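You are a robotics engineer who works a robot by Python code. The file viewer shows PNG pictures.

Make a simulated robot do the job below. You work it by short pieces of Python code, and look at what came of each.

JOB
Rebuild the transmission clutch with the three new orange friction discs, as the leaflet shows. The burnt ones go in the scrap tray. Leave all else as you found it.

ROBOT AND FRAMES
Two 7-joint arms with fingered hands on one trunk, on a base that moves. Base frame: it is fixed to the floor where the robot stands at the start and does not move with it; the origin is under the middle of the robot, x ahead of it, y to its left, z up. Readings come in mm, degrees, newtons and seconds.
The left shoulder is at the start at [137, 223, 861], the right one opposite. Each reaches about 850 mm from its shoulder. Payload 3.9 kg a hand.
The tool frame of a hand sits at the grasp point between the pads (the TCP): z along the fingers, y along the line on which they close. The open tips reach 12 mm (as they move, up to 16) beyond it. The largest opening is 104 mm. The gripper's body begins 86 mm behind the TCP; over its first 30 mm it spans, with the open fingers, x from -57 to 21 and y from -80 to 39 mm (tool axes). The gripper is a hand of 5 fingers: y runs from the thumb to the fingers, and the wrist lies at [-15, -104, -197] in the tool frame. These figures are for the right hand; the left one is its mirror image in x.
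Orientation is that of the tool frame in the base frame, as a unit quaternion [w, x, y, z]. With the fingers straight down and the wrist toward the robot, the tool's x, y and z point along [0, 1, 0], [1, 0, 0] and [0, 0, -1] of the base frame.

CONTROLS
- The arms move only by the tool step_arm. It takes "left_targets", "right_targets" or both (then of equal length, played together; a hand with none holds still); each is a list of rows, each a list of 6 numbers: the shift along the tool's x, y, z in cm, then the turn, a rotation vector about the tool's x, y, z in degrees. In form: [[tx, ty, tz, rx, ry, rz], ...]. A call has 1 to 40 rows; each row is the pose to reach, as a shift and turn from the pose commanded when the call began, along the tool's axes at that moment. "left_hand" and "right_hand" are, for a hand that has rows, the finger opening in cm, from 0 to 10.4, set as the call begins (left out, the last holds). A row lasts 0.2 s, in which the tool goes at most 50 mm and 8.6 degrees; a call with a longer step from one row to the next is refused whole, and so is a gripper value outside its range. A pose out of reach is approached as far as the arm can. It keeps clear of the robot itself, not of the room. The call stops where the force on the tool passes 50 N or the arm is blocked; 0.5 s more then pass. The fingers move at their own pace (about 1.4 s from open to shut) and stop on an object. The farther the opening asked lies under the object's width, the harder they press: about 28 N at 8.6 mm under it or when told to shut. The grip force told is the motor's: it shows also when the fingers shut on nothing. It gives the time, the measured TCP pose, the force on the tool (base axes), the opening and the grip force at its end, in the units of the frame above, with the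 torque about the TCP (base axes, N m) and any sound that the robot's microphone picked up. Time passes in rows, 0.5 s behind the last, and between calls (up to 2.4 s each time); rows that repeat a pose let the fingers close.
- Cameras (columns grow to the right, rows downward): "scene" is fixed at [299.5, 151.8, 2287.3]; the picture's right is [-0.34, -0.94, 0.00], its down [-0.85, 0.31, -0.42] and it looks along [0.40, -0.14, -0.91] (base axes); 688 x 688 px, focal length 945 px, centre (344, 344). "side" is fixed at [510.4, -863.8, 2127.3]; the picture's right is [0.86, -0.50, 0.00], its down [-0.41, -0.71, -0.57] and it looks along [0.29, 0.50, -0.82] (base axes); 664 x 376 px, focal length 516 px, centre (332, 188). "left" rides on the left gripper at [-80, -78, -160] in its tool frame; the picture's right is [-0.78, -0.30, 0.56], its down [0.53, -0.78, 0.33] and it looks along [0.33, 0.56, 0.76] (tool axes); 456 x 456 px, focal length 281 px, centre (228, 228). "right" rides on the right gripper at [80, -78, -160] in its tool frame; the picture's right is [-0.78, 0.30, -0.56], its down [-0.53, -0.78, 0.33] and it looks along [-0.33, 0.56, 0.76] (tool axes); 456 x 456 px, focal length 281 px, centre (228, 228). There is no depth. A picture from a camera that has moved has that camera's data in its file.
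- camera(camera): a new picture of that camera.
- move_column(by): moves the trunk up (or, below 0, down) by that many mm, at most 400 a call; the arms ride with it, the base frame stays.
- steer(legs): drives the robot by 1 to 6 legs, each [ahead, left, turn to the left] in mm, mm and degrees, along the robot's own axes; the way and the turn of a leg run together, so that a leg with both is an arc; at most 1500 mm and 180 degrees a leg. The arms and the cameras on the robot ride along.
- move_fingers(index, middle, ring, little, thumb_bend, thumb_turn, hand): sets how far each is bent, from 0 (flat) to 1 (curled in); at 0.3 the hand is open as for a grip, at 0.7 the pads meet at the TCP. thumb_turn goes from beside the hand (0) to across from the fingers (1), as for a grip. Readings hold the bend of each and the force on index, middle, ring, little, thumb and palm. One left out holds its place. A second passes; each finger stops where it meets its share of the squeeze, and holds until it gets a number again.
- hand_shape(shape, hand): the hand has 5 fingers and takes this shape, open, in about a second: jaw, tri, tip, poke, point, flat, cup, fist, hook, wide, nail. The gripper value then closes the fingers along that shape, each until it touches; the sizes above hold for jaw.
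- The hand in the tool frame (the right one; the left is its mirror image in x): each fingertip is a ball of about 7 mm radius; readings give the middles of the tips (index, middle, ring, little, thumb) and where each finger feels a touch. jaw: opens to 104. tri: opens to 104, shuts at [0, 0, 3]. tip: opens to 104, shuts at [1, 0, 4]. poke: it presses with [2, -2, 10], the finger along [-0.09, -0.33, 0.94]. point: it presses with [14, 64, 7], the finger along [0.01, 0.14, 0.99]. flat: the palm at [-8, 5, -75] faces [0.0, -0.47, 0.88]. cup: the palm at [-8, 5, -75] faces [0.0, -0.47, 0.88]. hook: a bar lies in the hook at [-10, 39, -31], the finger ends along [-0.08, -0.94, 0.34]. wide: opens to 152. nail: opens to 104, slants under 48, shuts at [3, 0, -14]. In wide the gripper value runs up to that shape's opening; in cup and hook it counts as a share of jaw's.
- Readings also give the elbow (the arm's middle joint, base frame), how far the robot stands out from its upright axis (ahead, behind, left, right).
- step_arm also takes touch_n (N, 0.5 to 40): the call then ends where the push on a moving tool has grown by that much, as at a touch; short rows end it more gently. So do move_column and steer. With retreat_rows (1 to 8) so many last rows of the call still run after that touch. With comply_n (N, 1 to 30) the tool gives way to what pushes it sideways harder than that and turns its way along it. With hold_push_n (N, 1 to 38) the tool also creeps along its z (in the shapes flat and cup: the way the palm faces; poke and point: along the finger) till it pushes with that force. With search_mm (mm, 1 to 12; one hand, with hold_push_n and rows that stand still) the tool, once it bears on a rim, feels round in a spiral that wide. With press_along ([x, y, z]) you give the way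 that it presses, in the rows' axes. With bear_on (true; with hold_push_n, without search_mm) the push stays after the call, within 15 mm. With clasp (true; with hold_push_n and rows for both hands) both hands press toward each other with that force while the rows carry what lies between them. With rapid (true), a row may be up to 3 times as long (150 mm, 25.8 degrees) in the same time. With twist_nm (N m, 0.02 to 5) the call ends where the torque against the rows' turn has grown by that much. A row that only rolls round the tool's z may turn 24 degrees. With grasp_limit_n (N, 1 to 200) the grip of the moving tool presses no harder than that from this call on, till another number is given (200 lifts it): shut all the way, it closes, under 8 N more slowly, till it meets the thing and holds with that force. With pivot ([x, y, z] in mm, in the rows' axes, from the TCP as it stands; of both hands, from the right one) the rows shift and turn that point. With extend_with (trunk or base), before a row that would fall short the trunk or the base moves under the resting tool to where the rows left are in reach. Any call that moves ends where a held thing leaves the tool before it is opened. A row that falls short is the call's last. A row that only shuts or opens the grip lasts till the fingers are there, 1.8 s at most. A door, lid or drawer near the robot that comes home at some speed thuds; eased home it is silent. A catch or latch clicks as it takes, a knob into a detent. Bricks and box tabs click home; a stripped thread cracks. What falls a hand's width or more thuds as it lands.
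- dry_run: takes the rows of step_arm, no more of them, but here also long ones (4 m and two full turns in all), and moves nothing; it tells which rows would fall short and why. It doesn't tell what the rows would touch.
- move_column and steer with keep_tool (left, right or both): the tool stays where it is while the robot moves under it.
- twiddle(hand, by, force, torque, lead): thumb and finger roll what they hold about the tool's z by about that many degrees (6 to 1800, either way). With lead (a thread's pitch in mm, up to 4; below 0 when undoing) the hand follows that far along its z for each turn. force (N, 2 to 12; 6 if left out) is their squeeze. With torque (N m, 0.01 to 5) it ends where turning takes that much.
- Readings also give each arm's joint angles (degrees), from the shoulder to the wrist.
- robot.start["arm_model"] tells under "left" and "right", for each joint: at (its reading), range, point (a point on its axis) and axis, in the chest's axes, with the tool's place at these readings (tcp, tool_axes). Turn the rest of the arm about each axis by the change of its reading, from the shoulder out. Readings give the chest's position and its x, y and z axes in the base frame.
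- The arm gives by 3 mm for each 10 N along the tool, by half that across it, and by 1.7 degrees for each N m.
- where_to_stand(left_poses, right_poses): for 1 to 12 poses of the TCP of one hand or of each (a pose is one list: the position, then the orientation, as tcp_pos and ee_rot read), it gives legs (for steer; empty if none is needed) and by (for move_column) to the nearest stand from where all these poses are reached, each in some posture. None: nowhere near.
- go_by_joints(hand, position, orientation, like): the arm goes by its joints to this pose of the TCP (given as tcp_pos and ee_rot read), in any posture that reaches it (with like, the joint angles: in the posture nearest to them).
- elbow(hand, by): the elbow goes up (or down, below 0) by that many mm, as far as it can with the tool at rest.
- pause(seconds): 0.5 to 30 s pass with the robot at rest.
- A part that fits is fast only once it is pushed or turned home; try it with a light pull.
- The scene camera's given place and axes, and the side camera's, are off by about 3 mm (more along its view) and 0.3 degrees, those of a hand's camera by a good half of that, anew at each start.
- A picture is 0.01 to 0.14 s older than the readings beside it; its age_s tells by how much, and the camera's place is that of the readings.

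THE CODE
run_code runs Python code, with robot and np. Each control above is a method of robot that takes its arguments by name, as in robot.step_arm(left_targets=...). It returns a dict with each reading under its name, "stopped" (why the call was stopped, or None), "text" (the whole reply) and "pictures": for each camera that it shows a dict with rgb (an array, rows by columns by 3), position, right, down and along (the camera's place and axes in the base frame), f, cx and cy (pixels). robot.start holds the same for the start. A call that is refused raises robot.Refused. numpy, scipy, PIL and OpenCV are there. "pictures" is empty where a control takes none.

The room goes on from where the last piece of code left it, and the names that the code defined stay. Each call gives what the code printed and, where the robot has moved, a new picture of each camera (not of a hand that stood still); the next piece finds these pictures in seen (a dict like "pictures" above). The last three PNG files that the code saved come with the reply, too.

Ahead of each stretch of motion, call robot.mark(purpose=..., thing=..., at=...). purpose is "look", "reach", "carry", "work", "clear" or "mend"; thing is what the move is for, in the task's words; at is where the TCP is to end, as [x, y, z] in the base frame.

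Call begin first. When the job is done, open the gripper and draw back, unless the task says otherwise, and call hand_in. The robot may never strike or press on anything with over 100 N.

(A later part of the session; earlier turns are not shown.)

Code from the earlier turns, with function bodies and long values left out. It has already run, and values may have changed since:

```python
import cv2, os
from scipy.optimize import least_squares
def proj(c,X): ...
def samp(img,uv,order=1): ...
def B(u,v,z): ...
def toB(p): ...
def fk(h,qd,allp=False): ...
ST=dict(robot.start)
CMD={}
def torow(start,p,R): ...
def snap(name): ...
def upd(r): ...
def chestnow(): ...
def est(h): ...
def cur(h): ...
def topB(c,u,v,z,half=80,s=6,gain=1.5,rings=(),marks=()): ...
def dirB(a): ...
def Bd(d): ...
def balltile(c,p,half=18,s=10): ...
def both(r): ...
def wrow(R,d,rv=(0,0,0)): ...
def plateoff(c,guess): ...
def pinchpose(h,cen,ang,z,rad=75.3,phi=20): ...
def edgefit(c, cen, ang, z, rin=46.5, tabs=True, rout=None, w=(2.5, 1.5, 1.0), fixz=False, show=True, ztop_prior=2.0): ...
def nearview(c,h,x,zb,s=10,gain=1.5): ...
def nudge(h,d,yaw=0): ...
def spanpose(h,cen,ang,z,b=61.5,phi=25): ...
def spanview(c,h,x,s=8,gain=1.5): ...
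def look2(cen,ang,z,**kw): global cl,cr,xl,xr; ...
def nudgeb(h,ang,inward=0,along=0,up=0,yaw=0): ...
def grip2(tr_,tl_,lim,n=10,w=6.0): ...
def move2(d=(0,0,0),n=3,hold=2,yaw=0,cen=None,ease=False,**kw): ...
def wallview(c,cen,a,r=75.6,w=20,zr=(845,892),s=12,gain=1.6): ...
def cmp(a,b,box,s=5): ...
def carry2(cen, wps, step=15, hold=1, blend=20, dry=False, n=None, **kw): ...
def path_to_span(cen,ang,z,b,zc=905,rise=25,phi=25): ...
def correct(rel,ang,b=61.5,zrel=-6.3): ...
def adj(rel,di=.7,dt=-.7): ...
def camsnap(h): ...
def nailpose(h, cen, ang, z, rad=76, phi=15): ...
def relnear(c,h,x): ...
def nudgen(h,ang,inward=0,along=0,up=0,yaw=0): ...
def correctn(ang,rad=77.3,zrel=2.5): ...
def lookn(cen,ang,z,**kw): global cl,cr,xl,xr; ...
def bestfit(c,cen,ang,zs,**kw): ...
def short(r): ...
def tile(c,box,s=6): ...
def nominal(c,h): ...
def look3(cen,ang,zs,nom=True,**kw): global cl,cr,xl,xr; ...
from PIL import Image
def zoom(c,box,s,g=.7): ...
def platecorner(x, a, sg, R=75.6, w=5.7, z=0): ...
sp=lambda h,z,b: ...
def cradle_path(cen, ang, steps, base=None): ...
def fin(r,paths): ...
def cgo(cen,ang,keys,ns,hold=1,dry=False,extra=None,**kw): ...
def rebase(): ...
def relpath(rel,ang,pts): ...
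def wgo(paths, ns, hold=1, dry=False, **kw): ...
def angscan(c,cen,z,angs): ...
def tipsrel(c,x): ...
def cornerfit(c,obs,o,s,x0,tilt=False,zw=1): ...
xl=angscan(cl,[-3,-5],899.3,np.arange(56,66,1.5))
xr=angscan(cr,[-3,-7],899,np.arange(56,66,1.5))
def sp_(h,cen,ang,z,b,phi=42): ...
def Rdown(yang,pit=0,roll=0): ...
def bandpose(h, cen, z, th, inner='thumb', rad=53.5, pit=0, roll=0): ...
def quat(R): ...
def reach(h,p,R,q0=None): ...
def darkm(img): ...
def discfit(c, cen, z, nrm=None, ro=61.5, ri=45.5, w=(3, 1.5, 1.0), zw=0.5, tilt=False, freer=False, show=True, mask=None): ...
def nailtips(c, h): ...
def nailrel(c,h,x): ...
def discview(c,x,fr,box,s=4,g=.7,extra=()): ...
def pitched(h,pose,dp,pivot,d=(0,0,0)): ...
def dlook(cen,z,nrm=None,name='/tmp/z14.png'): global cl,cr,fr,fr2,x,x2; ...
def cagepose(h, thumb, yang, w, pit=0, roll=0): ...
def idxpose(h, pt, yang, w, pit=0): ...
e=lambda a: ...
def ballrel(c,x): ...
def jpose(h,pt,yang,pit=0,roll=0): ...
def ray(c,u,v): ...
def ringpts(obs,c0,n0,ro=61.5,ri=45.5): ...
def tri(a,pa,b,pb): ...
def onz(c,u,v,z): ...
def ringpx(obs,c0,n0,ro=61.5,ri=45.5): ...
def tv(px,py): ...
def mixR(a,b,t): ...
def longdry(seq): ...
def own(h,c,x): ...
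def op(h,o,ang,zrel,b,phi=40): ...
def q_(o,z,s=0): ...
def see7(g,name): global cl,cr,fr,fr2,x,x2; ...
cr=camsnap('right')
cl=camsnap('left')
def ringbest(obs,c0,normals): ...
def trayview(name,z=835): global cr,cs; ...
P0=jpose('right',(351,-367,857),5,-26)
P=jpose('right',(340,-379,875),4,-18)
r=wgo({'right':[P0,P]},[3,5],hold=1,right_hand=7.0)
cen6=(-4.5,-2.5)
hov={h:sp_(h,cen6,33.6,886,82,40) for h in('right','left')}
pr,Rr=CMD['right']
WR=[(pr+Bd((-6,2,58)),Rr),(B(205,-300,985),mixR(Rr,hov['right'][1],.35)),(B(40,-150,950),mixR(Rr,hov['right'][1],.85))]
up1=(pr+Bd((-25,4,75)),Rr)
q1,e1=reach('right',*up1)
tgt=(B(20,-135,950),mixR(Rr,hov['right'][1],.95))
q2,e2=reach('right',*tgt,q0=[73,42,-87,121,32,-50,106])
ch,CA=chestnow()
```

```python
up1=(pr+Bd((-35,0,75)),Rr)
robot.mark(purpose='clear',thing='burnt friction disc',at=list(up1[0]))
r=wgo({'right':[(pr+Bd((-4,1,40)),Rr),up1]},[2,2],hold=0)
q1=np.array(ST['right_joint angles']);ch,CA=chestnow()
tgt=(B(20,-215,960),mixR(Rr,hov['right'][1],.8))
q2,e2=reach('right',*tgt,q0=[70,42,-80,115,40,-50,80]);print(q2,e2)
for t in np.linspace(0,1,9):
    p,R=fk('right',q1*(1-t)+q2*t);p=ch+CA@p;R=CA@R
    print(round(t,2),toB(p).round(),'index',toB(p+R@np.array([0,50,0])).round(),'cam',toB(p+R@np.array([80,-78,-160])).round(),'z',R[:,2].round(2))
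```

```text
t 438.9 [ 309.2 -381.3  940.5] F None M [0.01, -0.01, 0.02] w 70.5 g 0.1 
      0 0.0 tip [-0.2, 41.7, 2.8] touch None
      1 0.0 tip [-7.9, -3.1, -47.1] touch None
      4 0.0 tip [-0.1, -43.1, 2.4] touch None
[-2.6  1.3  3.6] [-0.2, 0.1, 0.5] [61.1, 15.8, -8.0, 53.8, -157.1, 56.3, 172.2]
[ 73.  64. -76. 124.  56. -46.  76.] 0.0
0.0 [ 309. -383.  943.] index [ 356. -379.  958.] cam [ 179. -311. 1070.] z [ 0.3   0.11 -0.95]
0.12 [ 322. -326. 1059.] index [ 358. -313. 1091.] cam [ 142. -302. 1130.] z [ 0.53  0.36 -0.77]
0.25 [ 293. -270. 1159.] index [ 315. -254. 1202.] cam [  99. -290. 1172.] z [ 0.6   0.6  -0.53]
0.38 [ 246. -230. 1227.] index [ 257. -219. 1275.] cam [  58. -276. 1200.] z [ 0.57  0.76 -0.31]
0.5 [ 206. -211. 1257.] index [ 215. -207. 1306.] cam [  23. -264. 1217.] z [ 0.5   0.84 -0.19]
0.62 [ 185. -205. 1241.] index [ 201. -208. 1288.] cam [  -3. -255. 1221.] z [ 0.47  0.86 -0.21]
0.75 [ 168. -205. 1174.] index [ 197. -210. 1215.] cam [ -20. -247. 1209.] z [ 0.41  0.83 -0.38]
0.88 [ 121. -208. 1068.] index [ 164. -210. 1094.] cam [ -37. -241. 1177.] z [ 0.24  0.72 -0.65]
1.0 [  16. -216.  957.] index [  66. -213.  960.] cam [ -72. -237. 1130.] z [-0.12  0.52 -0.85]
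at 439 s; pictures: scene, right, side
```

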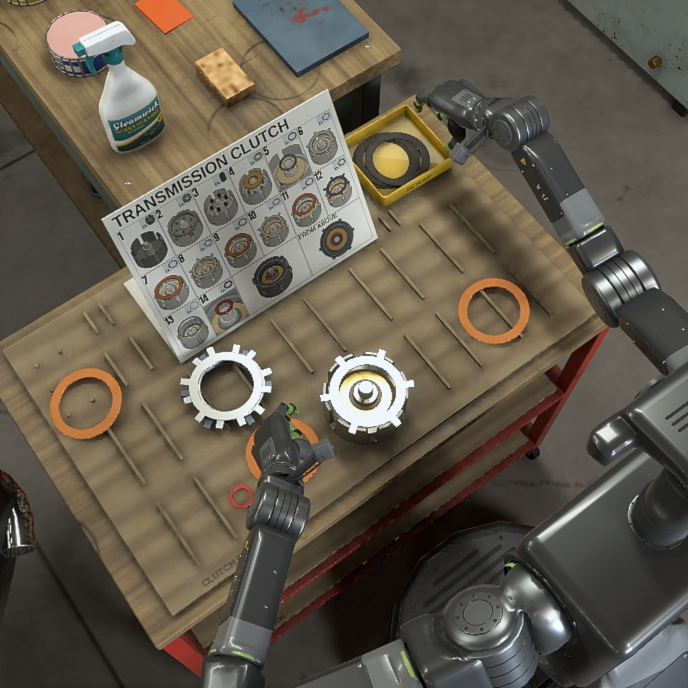

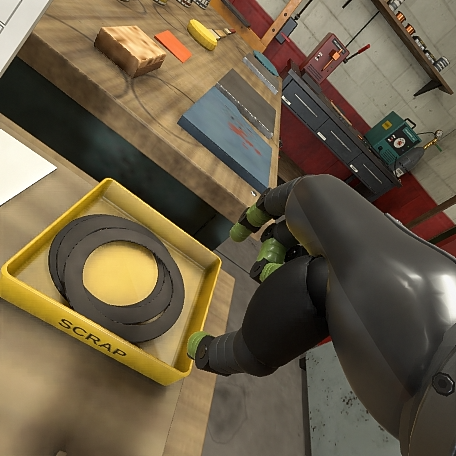

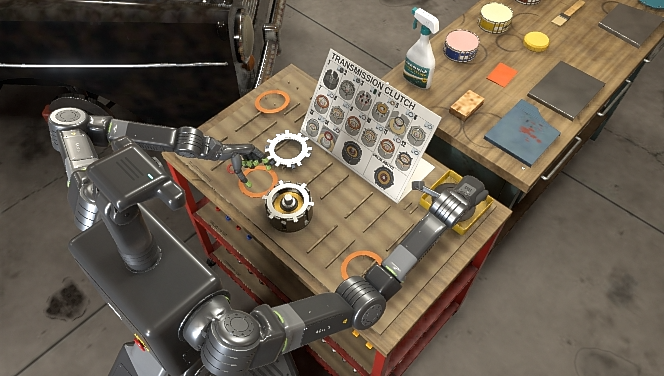

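```python
pr,Rr=CMD['right']
for pos,R in [(B(110,-340,985),Rr),(B(110,-340,985),Rdown(-10,-18)),(B(110,-340,985),Rdown(20,-18)),(B(110,-340,985),mixR(Rr,hov['right'][1],.4)),(B(110,-340,985),Rdown(4,-45))]:
    t=robot.dry_run(right_targets=[torow(CMD['right'],pos,R)])['text'];print(reach('right',pos,R),t[:200].replace('\n',' '))
```

```text
(array([  36.,    7.,    9.,  114., -164.,   93.,  172.]), np.float64(8.9)) right hand would fall short: row 1 (row 1: joint 5, 7 at its end (1 is at the shoulder); short by 106.0 mm and 1.0 degrees; another posture of the arm reaches the last pose; with extend_with the robot
(array([  34.,    5.,   13.,  115., -164.,   91.,  172.]), np.float64(46.6)) right hand would fall short: row 1 (row 1: joint 5, 7 at its end (1 is at the shoulder); short by 181.0 mm and 13.0 degrees; another posture of the arm reaches the last pose; with extend_with the robo
(array([  36.,   22.,    3.,  109., -143.,   88.,  172.]), np.float64(0.0)) every row is in reach right fingertips at the last pose, as now bent (base frame): [[1057.0, -351.0, 997.0], [1015.0, -392.0, 1031.0], [1019.0, -410.0, 1038.0], [1023.0, -421.0, 1043.0], [992.0, -399.
(array([  43.,    1.,   20.,  107., -162.,  103.,  172.]), np.float64(0.0)) every row is in reach right fingertips at the last pose, as now bent (base frame): [[1063.0, -361.0, 993.0], [1020.0, -399.0, 1029.0], [1022.0, -418.0, 1032.0], [1023.0, -430.0, 1034.0], [984.0, -388.
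(array([  17.,    7.,    9.,  122., -162.,   55.,  172.]), np.float64(0.0)) every row is in reach right fingertips at the last pose, as now bent (base frame): [[1054.0, -364.0, 1015.0], [994.0, -395.0, 1018.0], [991.0, -414.0, 1022.0], [989.0, -426.0, 1024.0], [997.0, -385.0,
at 439 s; pictures: scene, side
```

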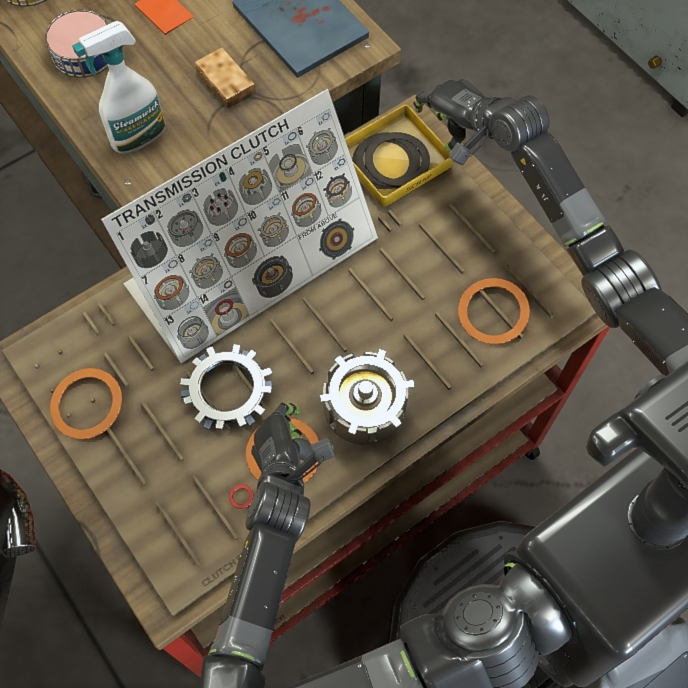

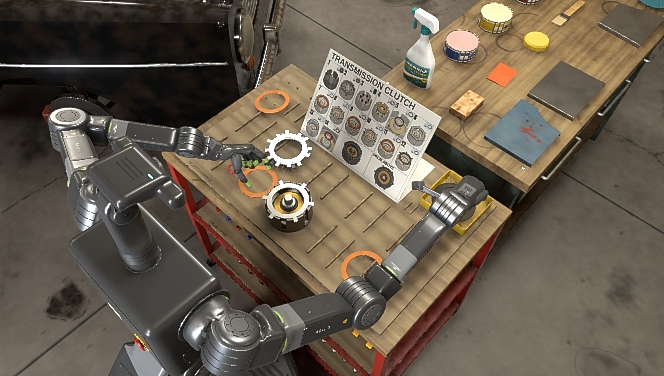

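```python
mid=(B(125,-345,1015),Rdown(12,-52))
robot.mark(purpose='reach',thing='bottom steel plate',at=list(hov['right'][0]))
r=wgo({'right':[mid]},[8],hold=0)
q1=np.array(ST['right_joint angles']);ch,CA=chestnow()
tgt=(B(5,-170,950),mixR(Rr,hov['right'][1],.95))
q2,e2=reach('right',*tgt,q0=[55,42,-65,115,30,-60,80]);print(q2,e2)
for t in np.linspace(0,1,9):
    p,R=fk('right',q1*(1-t)+q2*t);p=ch+CA@p;R=CA@R
    print(round(t,2),toB(p).round(),'index',toB(p+R@np.array([0,50,0])).round(),'cam',toB(p+R@np.array([80,-78,-160])).round(),'z',R[:,2].round(2))
```

```text
t 441.5 [ 123.1 -344.5 1019.4] F None M [0.02, 0.02, -0.01] w 70.5 g 0.0 
      0 0.0 tip [-0.2, 41.7, 2.8] touch None
      1 0.1 tip [-7.9, -3.1, -47.1] touch None
      4 0.0 tip [-0.1, -43.1, 2.4] touch None
[-1.9  0.5  4.4] [0.6, 1.3, -0.5] [19.4, 10.0, 13.5, 118.3, -143.9, 51.0, 161.0]
[ 56.  56. -59. 124.  53. -52.  76.] 0.0
0.0 [ 121. -344. 1019.] index [ 151. -338. 1058.] cam [ -66. -301. 1055.] z [ 0.7   0.37 -0.61]
0.12 [ 103. -252. 1120.] index [ 116. -241. 1167.] cam [ -90. -271. 1094.] z [ 0.67  0.67 -0.33]
0.25 [  60. -193. 1193.] index [  61. -187. 1243.] cam [-113. -253. 1126.] z [ 0.51  0.86 -0.1 ]
0.38 [  30. -167. 1238.] index [  29. -169. 1288.] cam [-129. -242. 1153.] z [0.35 0.93 0.06]
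0.5 [  29. -156. 1250.] index [  36. -165. 1299.] cam [-133. -234. 1176.] z [0.28 0.96 0.09]
0.62 [  53. -147. 1222.] index [  72. -158. 1267.] cam [-123. -227. 1190.] z [ 0.27  0.96 -0.02]
0.75 [  74. -140. 1150.] index [ 107. -148. 1187.] cam [-102. -217. 1187.] z [ 0.24  0.93 -0.26]
0.88 [  64. -147. 1048.] index [ 109. -150. 1069.] cam [ -81. -210. 1162.] z [ 0.1   0.81 -0.57]
1.0 [   6. -174.  946.] index [  56. -171.  948.] cam [ -75. -211. 1120.] z [-0.18  0.58 -0.8 ]
at 442 s; pictures: scene, right, side
```

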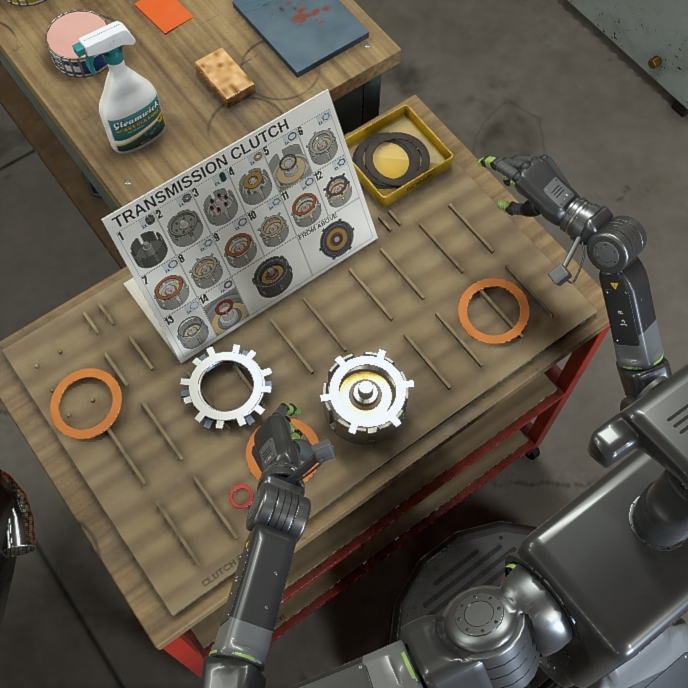

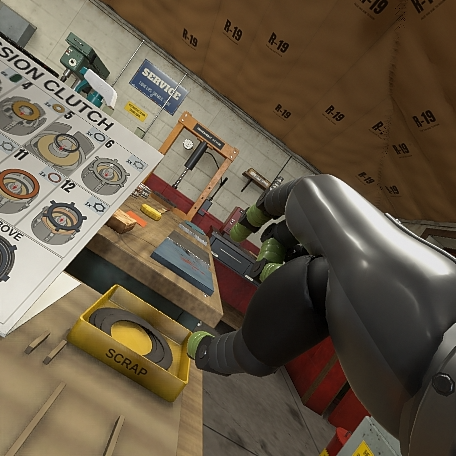

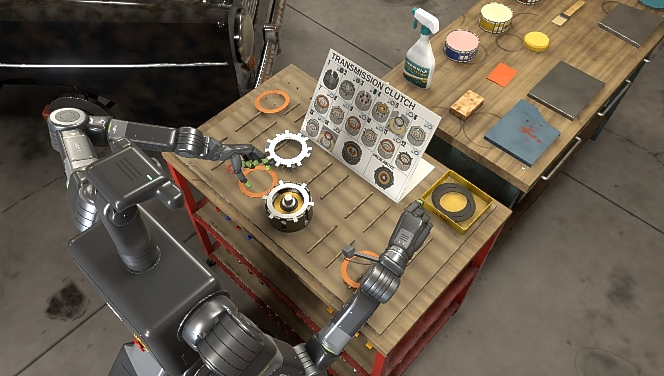

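```python
tgt=(B(5,-190,975),mixR(Rr,hov['right'][1],.95))
q2,e2=reach('right',*tgt,q0=[55,42,-65,115,30,-60,80]);print(q2)
try:
    r=upd(robot.go_by_joints(hand='right',position=[float(a) for a in tgt[0]],orientation=quat(tgt[1]),like=[float(a) for a in q2]))
    print(r['text'][:300]);CMD['right']=tgt;print(toB(est('right')[0]),r['right_joint angles'],r['chest position'])
except robot.Refused as ex: print('refused',ex)
```

```text
[ 58.  59. -56. 125.  60. -52.  73.]
clock: 447.3
left_tcp_pos: [780.3, 23.3, 906.6]
left_ee_rot: [0.283, 0.542, 0.768, -0.19]
left_contact_force: [0.1, 0.8, -0.4]
left_moment: [0.01, -0.01, -0.01]
left_grip_width: 62.7
left_finger_force: 0.1
left_shape: tip
left_bend: [0.45, 0.93, 0.95, 0.96, 0.45, 1.0]
left_finger forces: [0.1, 0.0, 
[   5.45190791 -189.3490705   974.60113153] [56.7, 59.0, -54.8, 125.5, 59.0, -52.9, 73.3] [406.1, -288.0, 1157.9]
at 447 s; pictures: scene, right, side
```

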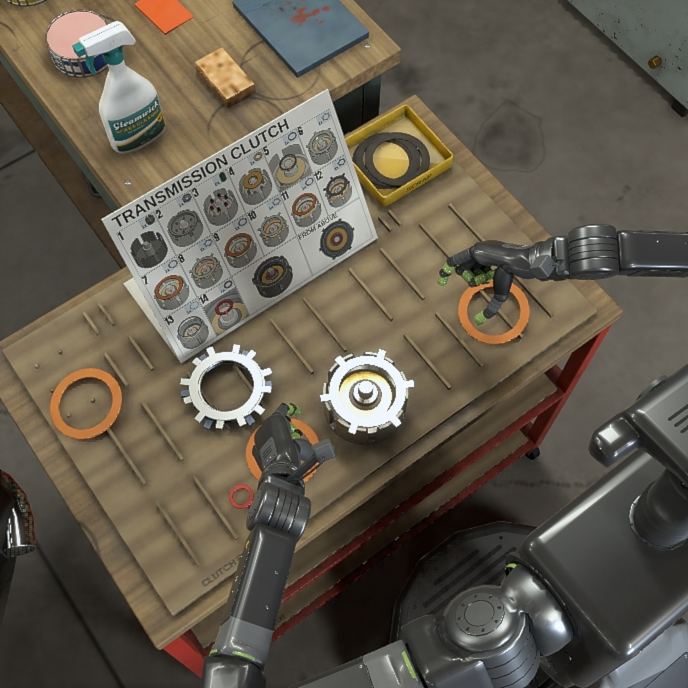

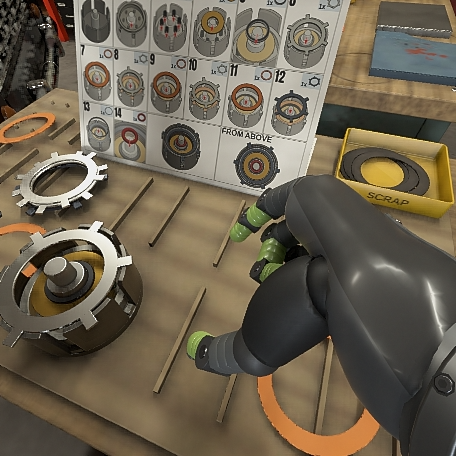

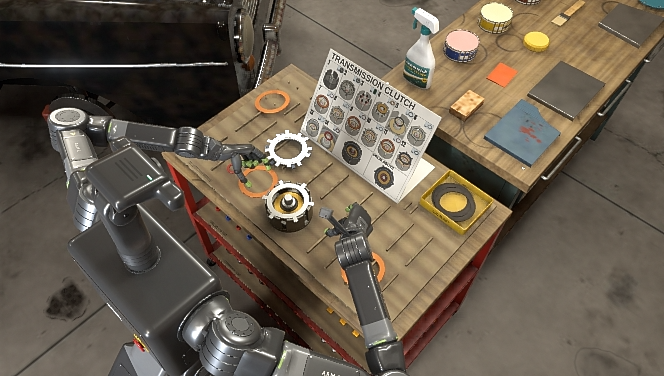

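```python
r=upd(robot.hand_shape(shape='tip',hand='right'))
W={'right':[sp_('right',cen6,33.6,905,110,40),sp_('right',cen6,33.6,874,76,40)],'left':[sp_('left',cen6,33.6,892,100,40),sp_('left',cen6,33.6,874,76,40)]}
robot.mark(purpose='reach',thing='bottom steel plate',at=list(W['right'][-1][0]))
r=wgo(W,[5,5],hold=1,right_hand=6.4,grasp_limit_n=1)
rel=look3(cen6,33.6,[886])
```

```text
t451.3 
  r z877.0 F[ 0.4 -1.1  0.1] | I 0.1 [-0.5, 39.0, 3.8] None | T 0.0 [0.2, -40.1, 3.1] None
  l z875.4 F[-0.1  0.6 -0.3] | I 0.1 [0.4, 37.9, 4.1] None | T 0.0 [-0.4, -39.8, 2.9] None
right [-0.3 -1.6  0.2] 65.0 0.2 [0.1, 0.0, 0.1, 0.1, 0.0, 0.0] [45.9, 39.1, -61.6, 118.5, 33.3, -53.4, 82.8]
left [ 0.9  0.5 -1. ] 62.7 0.0 [0.1, 0.1, 0.0, 0.1, 0.0, 0.0] [53.7, 68.2, -73.5, 123.2, 40.0, -32.3, 87.9]
fit [ -3.8  -1.8 886.2  33.6] (83, 0.14)
fit [ -4.3  -4.4 887.1  33.7] (92, 0.16)
left index (c,b,vs top) [ 40.8  77.7 -13.2] thumb [-36.6  77.8 -13.2]
right index (c,b,vs top) [ 38.   77.  -11.9] thumb [-39.4  76.7 -11.9]
at 451 s; pictures: scene, right, left, side, a.png
```

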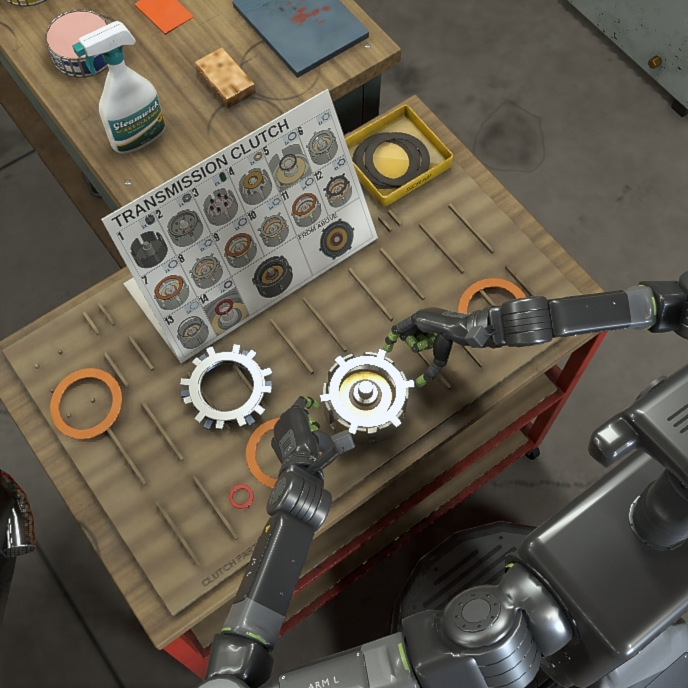

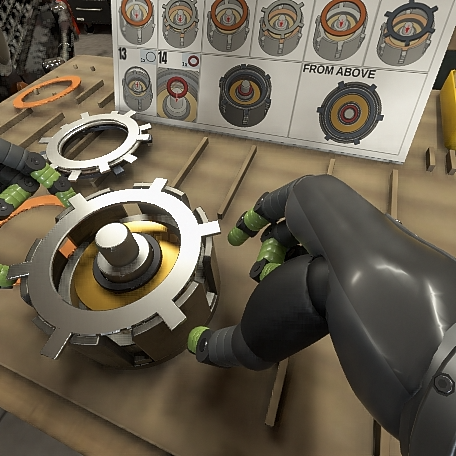

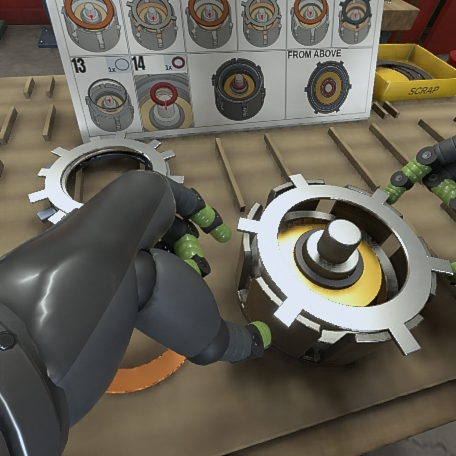

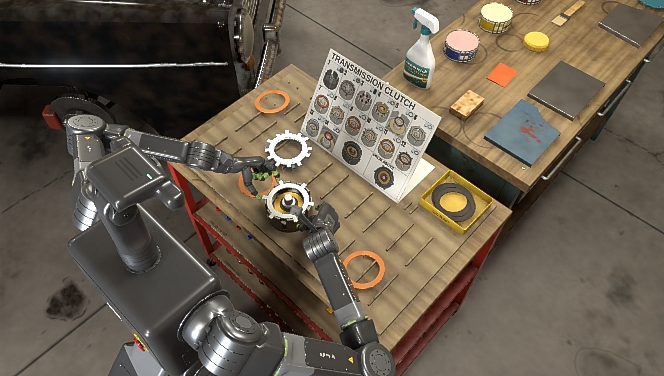

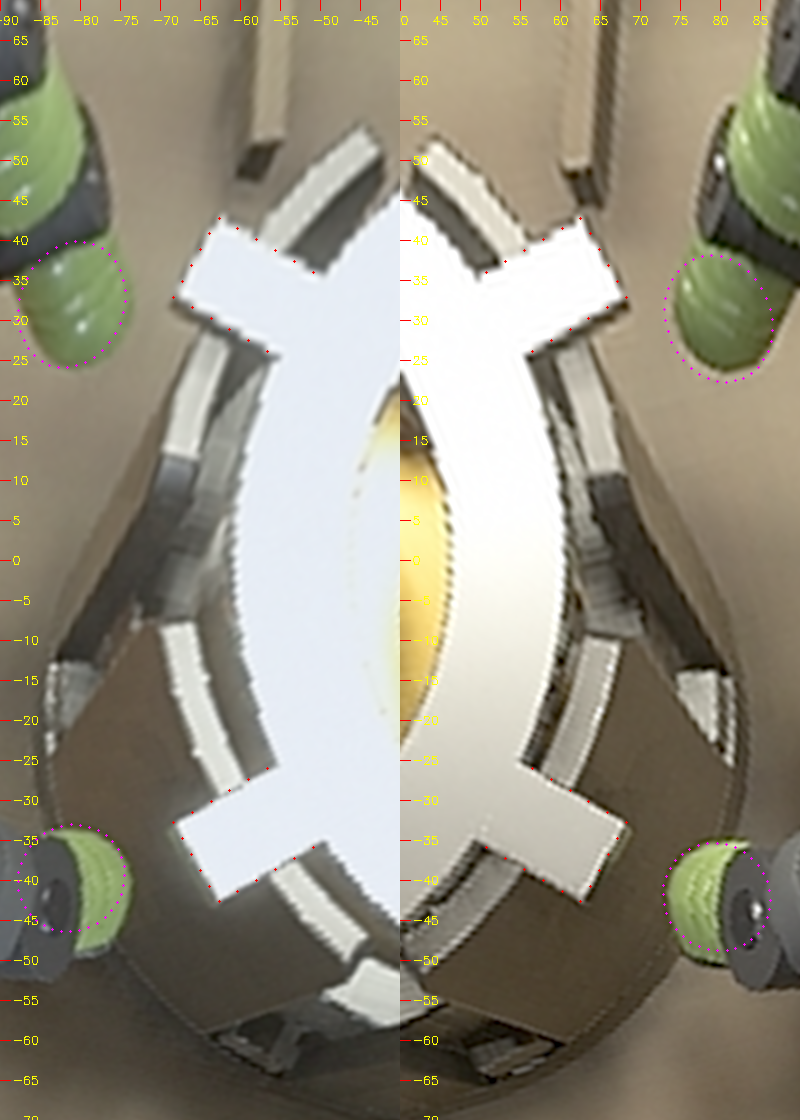

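```python
def drummodel(x,ro=69,ri=65,fl=10.5):
    P=[];N=[];o=B(x[0],x[1],x[2])
    for a in range(0,360,60):
        for d in np.linspace(-18,18,9):
            e_=dirB(a+x[3]+d);P+=[o+ro*e_,o+ri*e_];N+=[e_,-e_]
        e_=dirB(a+30+x[3]);t=dirB(a+30+x[3]+90)
        for rr in(65.2,66.2,67.2):
            for sg in(1,-1): P.append(o+rr*e_+sg*fl*t);N.append(-sg*t)
    return np.array(P),np.array(N)
def drumfit(c,cen,ang=3.3,z=883,w=(2,1.3,.9),zp=1.,show=True,hide=None):
    x=np.array([cen[0],cen[1],z,ang],float);x0=x.copy()
    for ww in w:
        P,N=drummodel(x);V=c['position']-P;V/=np.linalg.norm(V,axis=1)[:,None]
        isend=np.abs((N*(P-B(*x[:3]))).sum(1))<30
        ok=((N*V).sum(1)<0.1)|isend
        if hide is not None:
            Q=P+V*((hide[2]-x[2])/V[:,2])[:,None];rr=np.linalg.norm(Q-B(*hide[:3]),axis=1);ok&=~((rr<63.5)&(rr>44))
        s=np.linspace(-ww-.6,ww+.6,41);X=P[:,None]+s[None,:,None]*N[:,None]
        uv=proj(c,X.reshape(-1,3)).reshape(len(P),len(s),2);H,W=c['rgb'].shape[:2]
        ok&=((uv>2)&(uv<[W-2,H-2])).all((1,2))
        I=np.sqrt(np.clip(samp(c['rgb'],uv,3),1,255).astype(float)).sum(2)
        k=max(1,int(round(.45/(s[1]-s[0]))));G=(I[:,:-2*k]-I[:,2*k:]);sm=s[k:-k]
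        j=(G*np.exp(-(sm/ww)**2/2)).argmax(1);m=G[np.arange(len(P)),j];ok&=(m>1.5)&(j>0)&(j<len(sm)-1)
        D=P+sm[j][:,None]*N-c['position']
        def f(y):
            P2,N2=drummodel(y);Q=c['position']+D*((y[2]-c['position'][2])/D[:,2])[:,None]
            return np.r_[((Q-P2)*N2).sum(1)[ok],(y[2]-x0[2])/zp,(y[3]-x0[3])*.1]
        s_=least_squares(f,x,loss='soft_l1',f_scale=.25);x=s_.x
    if show: print('drum',x.round(1),'n',ok.sum(),'mad',np.median(np.abs(s_.fun)).round(2))
    return x
def ovl(c,box,s,sets,g=.7):
    im=zoom(c,box,s,g).copy()
    for P,col in sets:
        for u,v in proj(c,np.array(P)): cv2.circle(im,(int((u-box[0])*s),int((v-box[1])*s)),1,col,-1)
    return im
dl=drumfit(cl,xl[:2]+[3,0],3.3,xl[2]-3,hide=xl);dr=drumfit(cr,xr[:2]+[3,0],3.3,xr[2]-3,hide=xr)
print(dl-xl,dr-xr)
Image.fromarray(np.hstack([ovl(cl,(226,150,456,380),4,[(drummodel(dl)[0],(255,0,0))]),ovl(cr,(10,155,240,385),4,[(drummodel(dr)[0],(255,0,0))])])).save('/tmp/k18.png')
```

```text
drum [ -0.   -1.6 881.5   2.7] n 60 mad 0.18
drum [-3.000e-01 -1.600e+00  8.819e+02  2.600e+00] n 65 mad 0.17
[  3.78392919   0.14855917  -4.68501227 -30.88681245] [  4.02895979   2.75069243  -5.18778841 -31.08666382]
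at 451 s; pictures: k18.png
```

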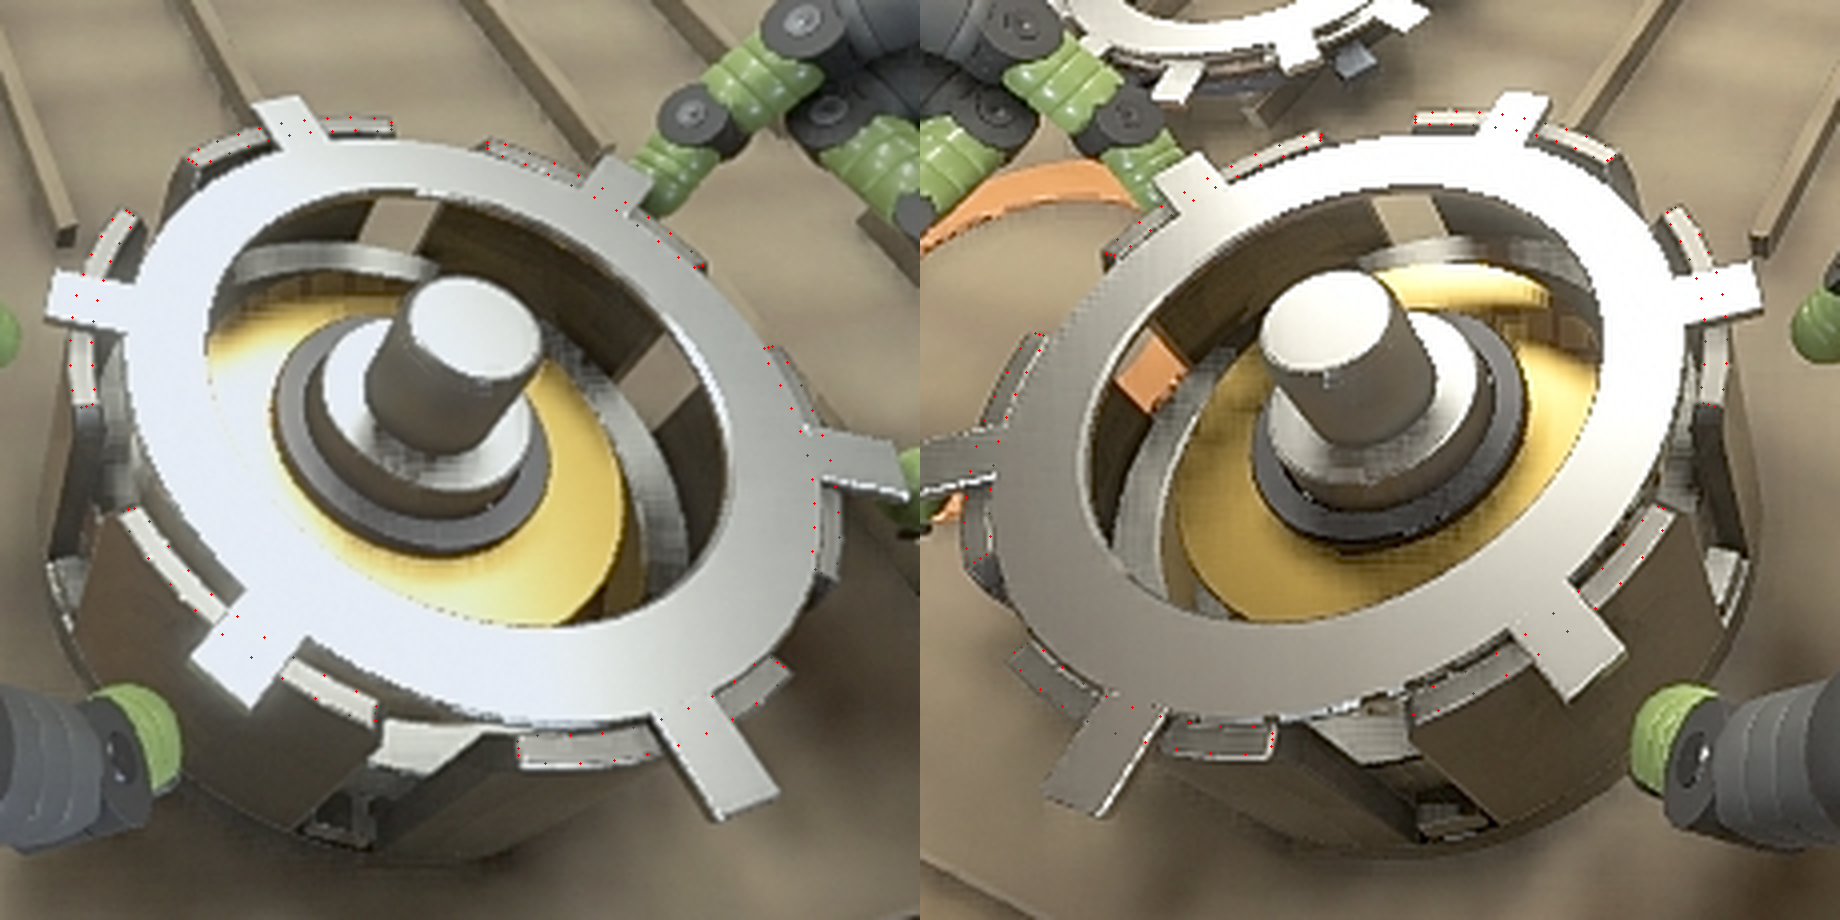

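```python
_dm=drummodel
def drummodel(x,ro=68.4,ri=64.4,fl=10.5): return _dm(x,ro,ri,fl)
O={'right':own('right',cr,xr),'left':own('left',cl,xl)};print(O)
sh=np.array([3.4,1.4,0,0])
W={h:[op(h,O[h],33.6,-12.3,70),op(h,O[h],33.6,-10,67.8),op(h,O[h]+sh*.3,34,-5,67),op(h,O[h]+sh,44,-2.5,66.7),op(h,O[h]+sh,62.6,-2.5,66.7)] for h in O}
robot.mark(purpose='carry',thing='bottom steel plate',at=list(W['right'][-1][0]))
r=wgo(W,[2,2,3,5,7],hold=1)
def lookd(cen,ang,zs,DAg=2.7):
    global dl,dr
    rel=look3(cen,ang,zs)
    dl=drumfit(cl,(-.5,-1),DAg,883,hide=xl);dr=drumfit(cr,(-.5,-2.5),DAg,883,hide=xr)
    print('drum minus plate L',(dl-xl).round(1),'R',(dr-xr).round(1));return rel
rel=lookd((-.5,-1.6),62.6,[891,893,895,897])
```

```text
{'right': array([ -3.99872203,  -2.5366872 , 885.92268035,  33.6800545 ]), 'left': array([ -6.50973526,  -3.46495516, 887.19656267,  33.6009968 ])}
t455.7 
  r z886.4 F[ 0.  -1.7  1.2] | I 0.2 [-0.5, 39.0, 3.8] None | T 1.3 [1.2, -40.5, 3.4] [8.6, -38.9, -1.6]
  l z885.6 F[0.2 1.6 0.4] | I 1.3 [0.2, 39.4, 3.7] [-5.6, 38.1, -1.3] | T 0.2 [0.2, -38.2, 3.6] None
right [1.5 0.7 0.2] 67.6 1.2 [0.2, 0.1, 0.0, 0.0, 1.3, 0.0] [61.3, 33.3, -67.6, 92.8, 85.6, -45.4, 26.2]
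left [-0.2 -0.  -1.8] 64.9 1.0 [1.3, 0.0, 0.0, 0.0, 0.2, 0.1] [41.8, 56.2, -67.5, 140.3, 6.4, -77.0, 125.7]
fit [  0.   -1.7 896.3  61.4] (88, 0.16)
fit [ 2.000e-01 -2.200e+00  8.942e+02  6.150e+01] (90, 0.16)
left index (c,b,vs top) [ 36.8  67.9 -11.9] thumb [-40.6  66.2 -12. ]
right index (c,b,vs top) [ 40.1  66.  -11.4] thumb [-37.2  67.8 -11.2]
drum [-7.000e-01 -8.000e-01  8.834e+02  2.700e+00] n 42 mad 0.09
drum [-1.000e-01 -1.200e+00  8.815e+02  2.500e+00] n 39 mad 0.13
drum minus plate L [ -0.7   0.9 -12.9 -58.7] R [ -0.3   1.  -12.6 -59.1]
at 456 s; pictures: scene, right, left, side, a.png
```

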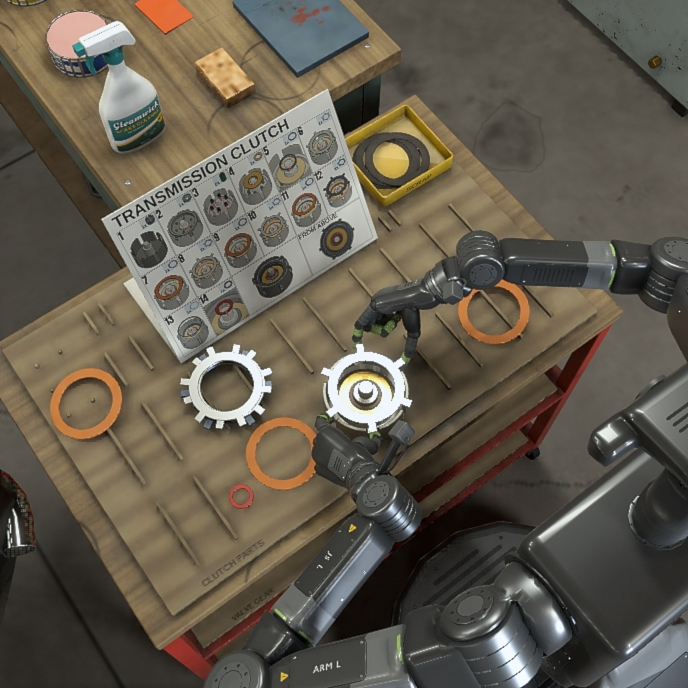

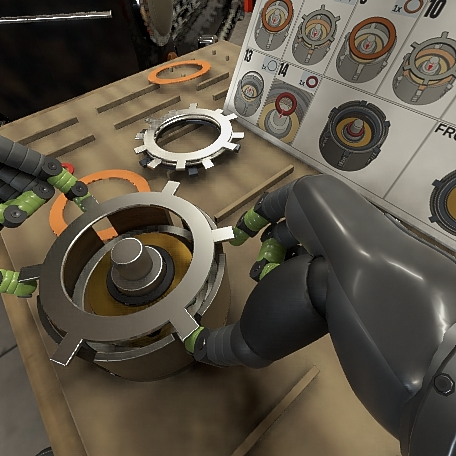

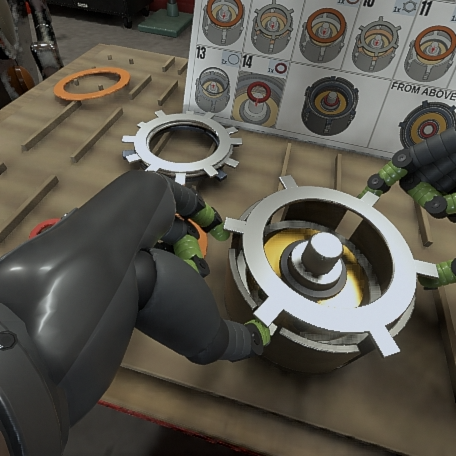

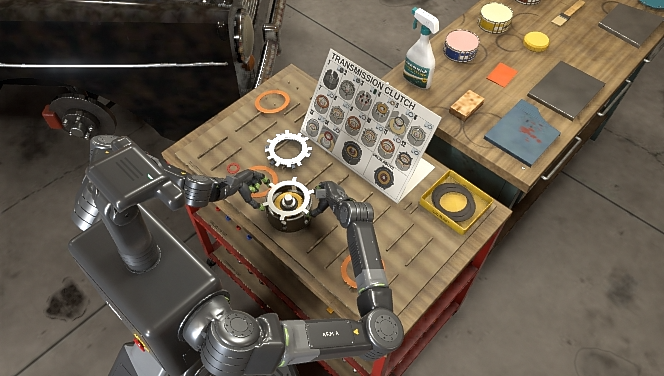

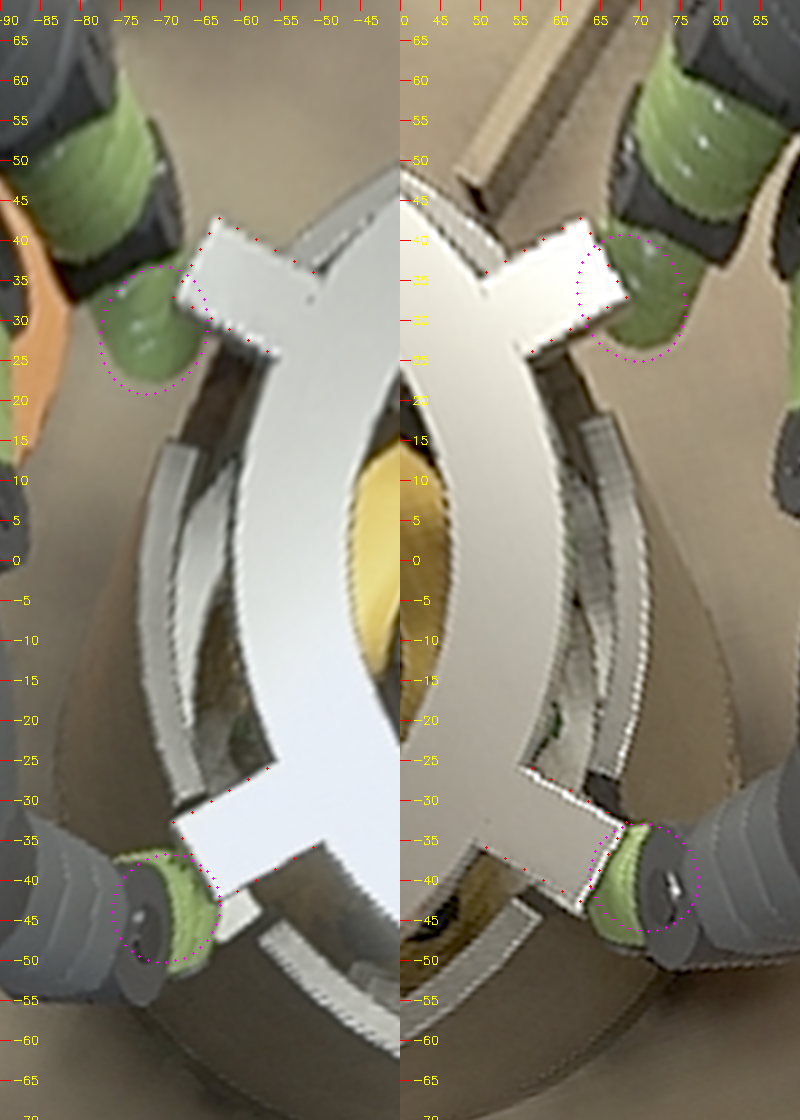

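```python
keys=[(-.5,.9,-6,1.1,0,0),(-.5,.9,-20,1.1,.2,0),(-.5,.9,-43.5,1.1,.4,0)]
robot.mark(purpose='carry',thing='bottom steel plate',at=list(CMD['right'][0]+Bd((-.5,.9,-43.5))))
r=cgo((0,-2),62.6,keys,[3,4,6],hold=1,touch_n=3.5)
cl=camsnap('left');cr=camsnap('right')
Image.fromarray(np.hstack([zoom(cl,(196,110,456,400),3),zoom(cr,(0,110,260,400),3)])).save('/tmp/k19.png')
```

```text
t459.3 stopped in row 14 (left hand): the held thing left the tool; the commanded pose is now the measured one
  r z843.4 F[-0.2  0.9 -0.3] | I 0.1 [0.1, 37.5, 4.7] None | T 0.1 [-0.6, -42.1, 3.4] None
  l z842.7 F[ 0.5  0.3 -0.6] | I 0.4 [0.6, 38.6, 4.0] [-6.0, 37.8, -1.7] | T 0.0 [0.7, -39.8, 3.1] None
right [1.4 1.2 0.7] 67.5 0.3 [0.1, 0.0, 0.0, 0.0, 0.1, 0.0] [58.1, 31.5, -69.1, 88.1, 87.4, -42.4, 19.5]
left [ 0.4  1.6 -1.2] 63.7 0.1 [0.4, 0.0, 0.0, 0.1, 0.0, 0.0] [36.1, 54.9, -69.6, 135.8, -1.6, -73.3, 128.2]
at 459 s; pictures: scene, right, left, side, k19.png
```

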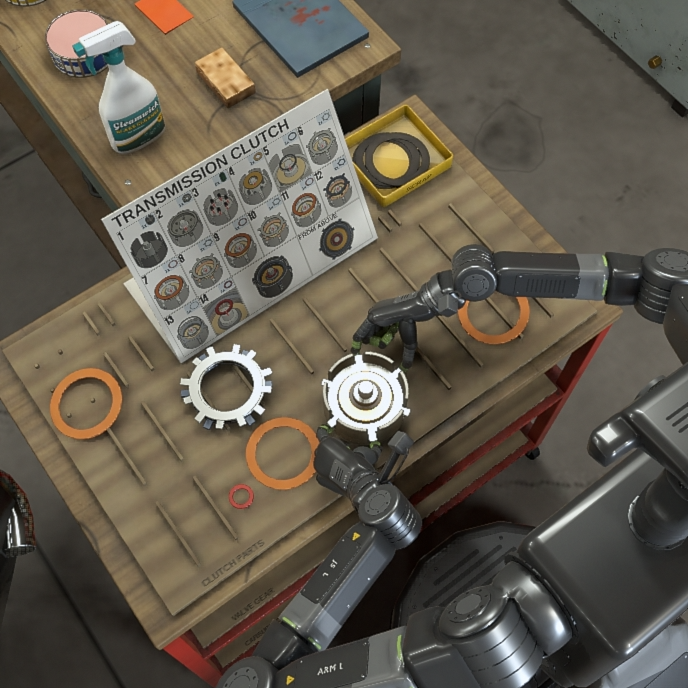

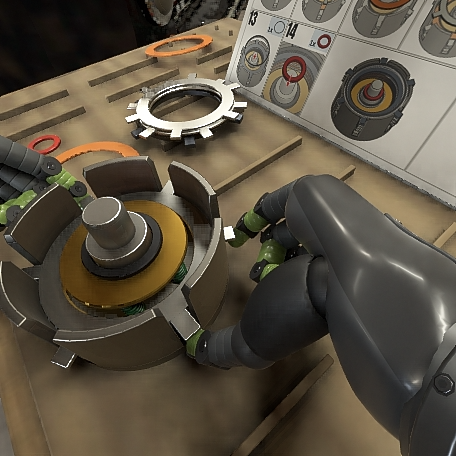

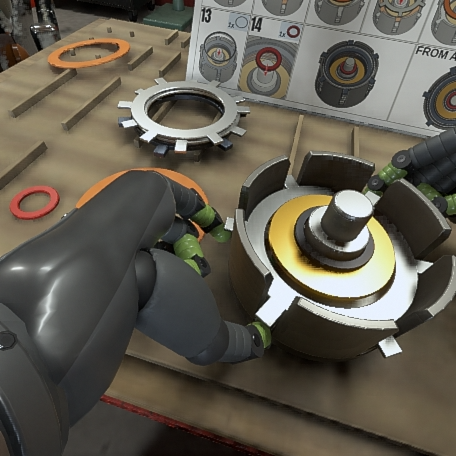

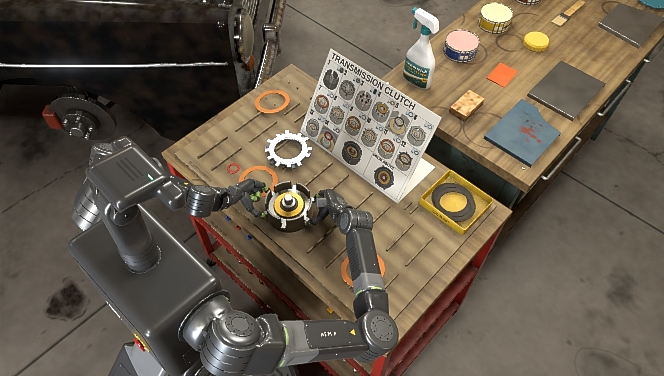

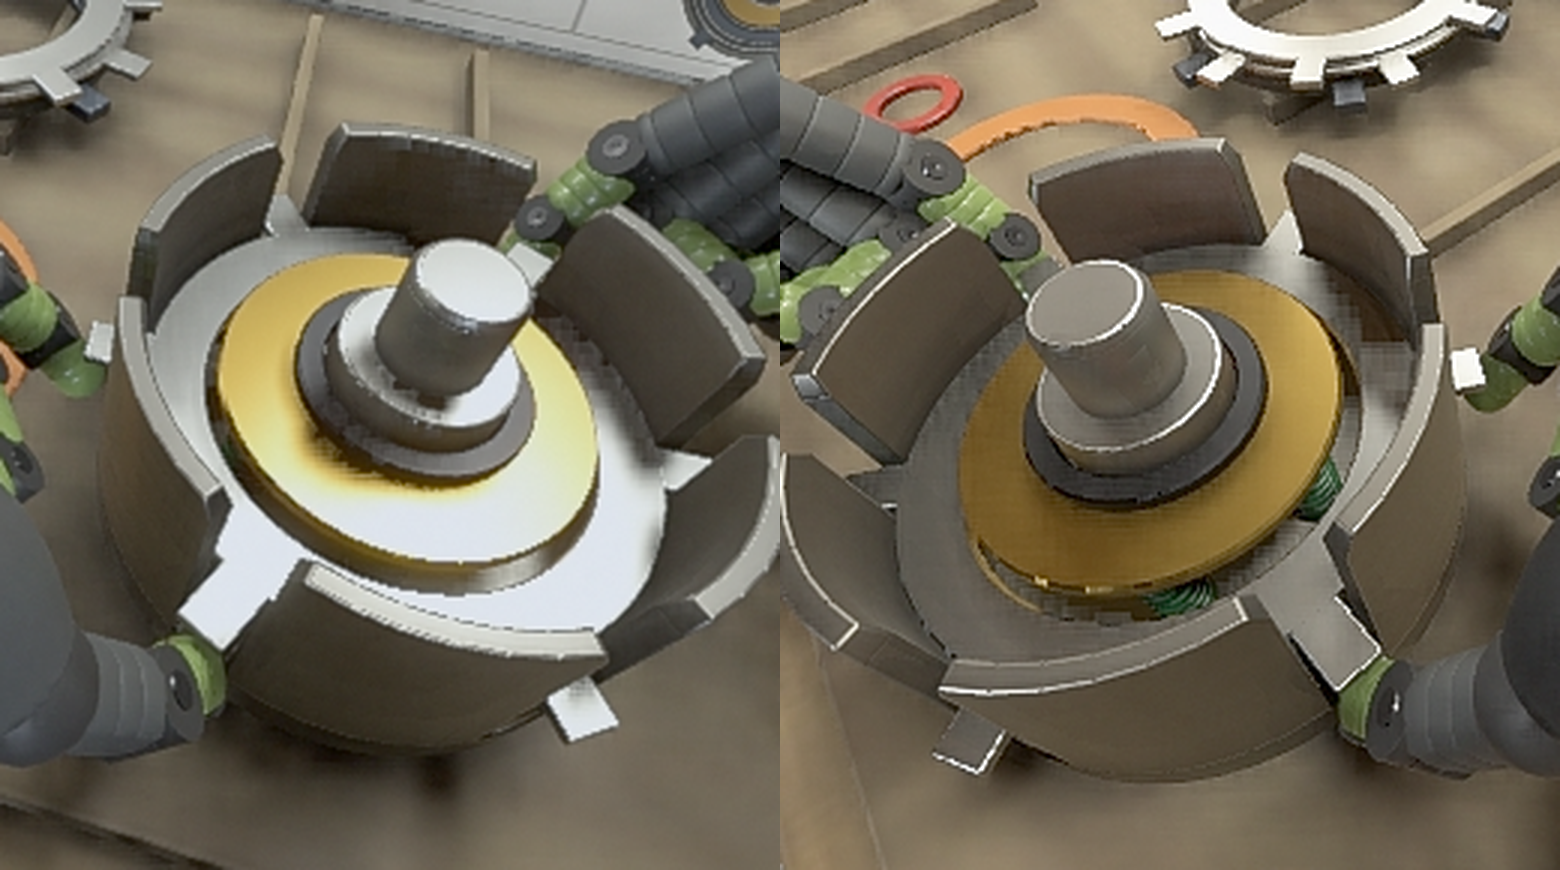

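```python
P=cradle_path((-.5,-1.3),62.6,[(0,0,0,0,6,0),(0,0,8,0,20,0),(0,0,50,-8,34,0)])
hA=(B(8,160,885),Rdown(0,0))
wR=sp_('right',(-.5,-1.3),35,915,135,40)
WL=P['left']+[hA];WR=P['right']+[wR]
robot.mark(purpose='clear',thing='bottom steel plate',at=list(hA[0]))
wgo({'right':WR,'left':WL},[2,2,3,9],dry=True)
print(reach('left',*hA),reach('left',B(0,0,890),Rdown(0,0)),reach('left',B(0,0,890),Rdown(-27,0)),reach('left',B(11,155,810),Rdown(-27,0)),reach('left',B(11,155,810),Rdown(0,0)))
cs=snap('scene');cd=snap('side')
for nm,g,z,n0 in(('B',(5,-288),827,(0,-.13)),('C',(273,370),826,(0,0))):
    for c_ in(cs,): discfit(c_,g,z,nrm=n0,tilt=False,w=(5,3,2),zw=3)
Image.fromarray(np.hstack([topB(cs,5,-288,826,half=100,s=4,gain=1.2),topB(cs,273,370,822,half=100,s=4,gain=1.2)])).save('/tmp/k20.png')
```

```text
16 every row is in reach
left fingertips at the last pose, as now bent (base frame): [[824.0, 86.0, 882.0], [780.0, 82.0, 933.0], [772.0, 97.0, 941.0], [768.0, 107.0, 948.0], [748.0, 63.0, 883.0]]
right fingertips at the last pose, as now bent (base frame): [[907.0, -195.0, 915.0], [882.0, -248.0, 949.0], [886.0, -266.0, 944.0], [889.0, -278.0, 941.0], [833.0, -225.0, 914.0]]
(array([ 61.,  61., -67., 123.,  42., -75.,  62.]), np.float64(0.0)) (array([ 67.,  33., -75., 120.,  35., -94.,  77.]), np.float64(0.0)) (array([ 69.,  41., -75., 119.,  46., -73.,  50.]), np.float64(0.0)) (array([ 59.,  63., -76., 112.,  51., -47.,  30.]), np.float64(0.0)) (array([ 57.,  58., -75., 117.,  32., -66.,  67.]), np.float64(0.0))
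disc [   4.4 -285.9  827. ] slope [-0.  -7.4] r [61.5 45.5] n 48 mad 0.47
disc [273.3 371.6 826. ] slope [0. 0.] r [61.5 45.5] n 109 mad 0.53
at 459 s; pictures: scene, side, k20.png
```

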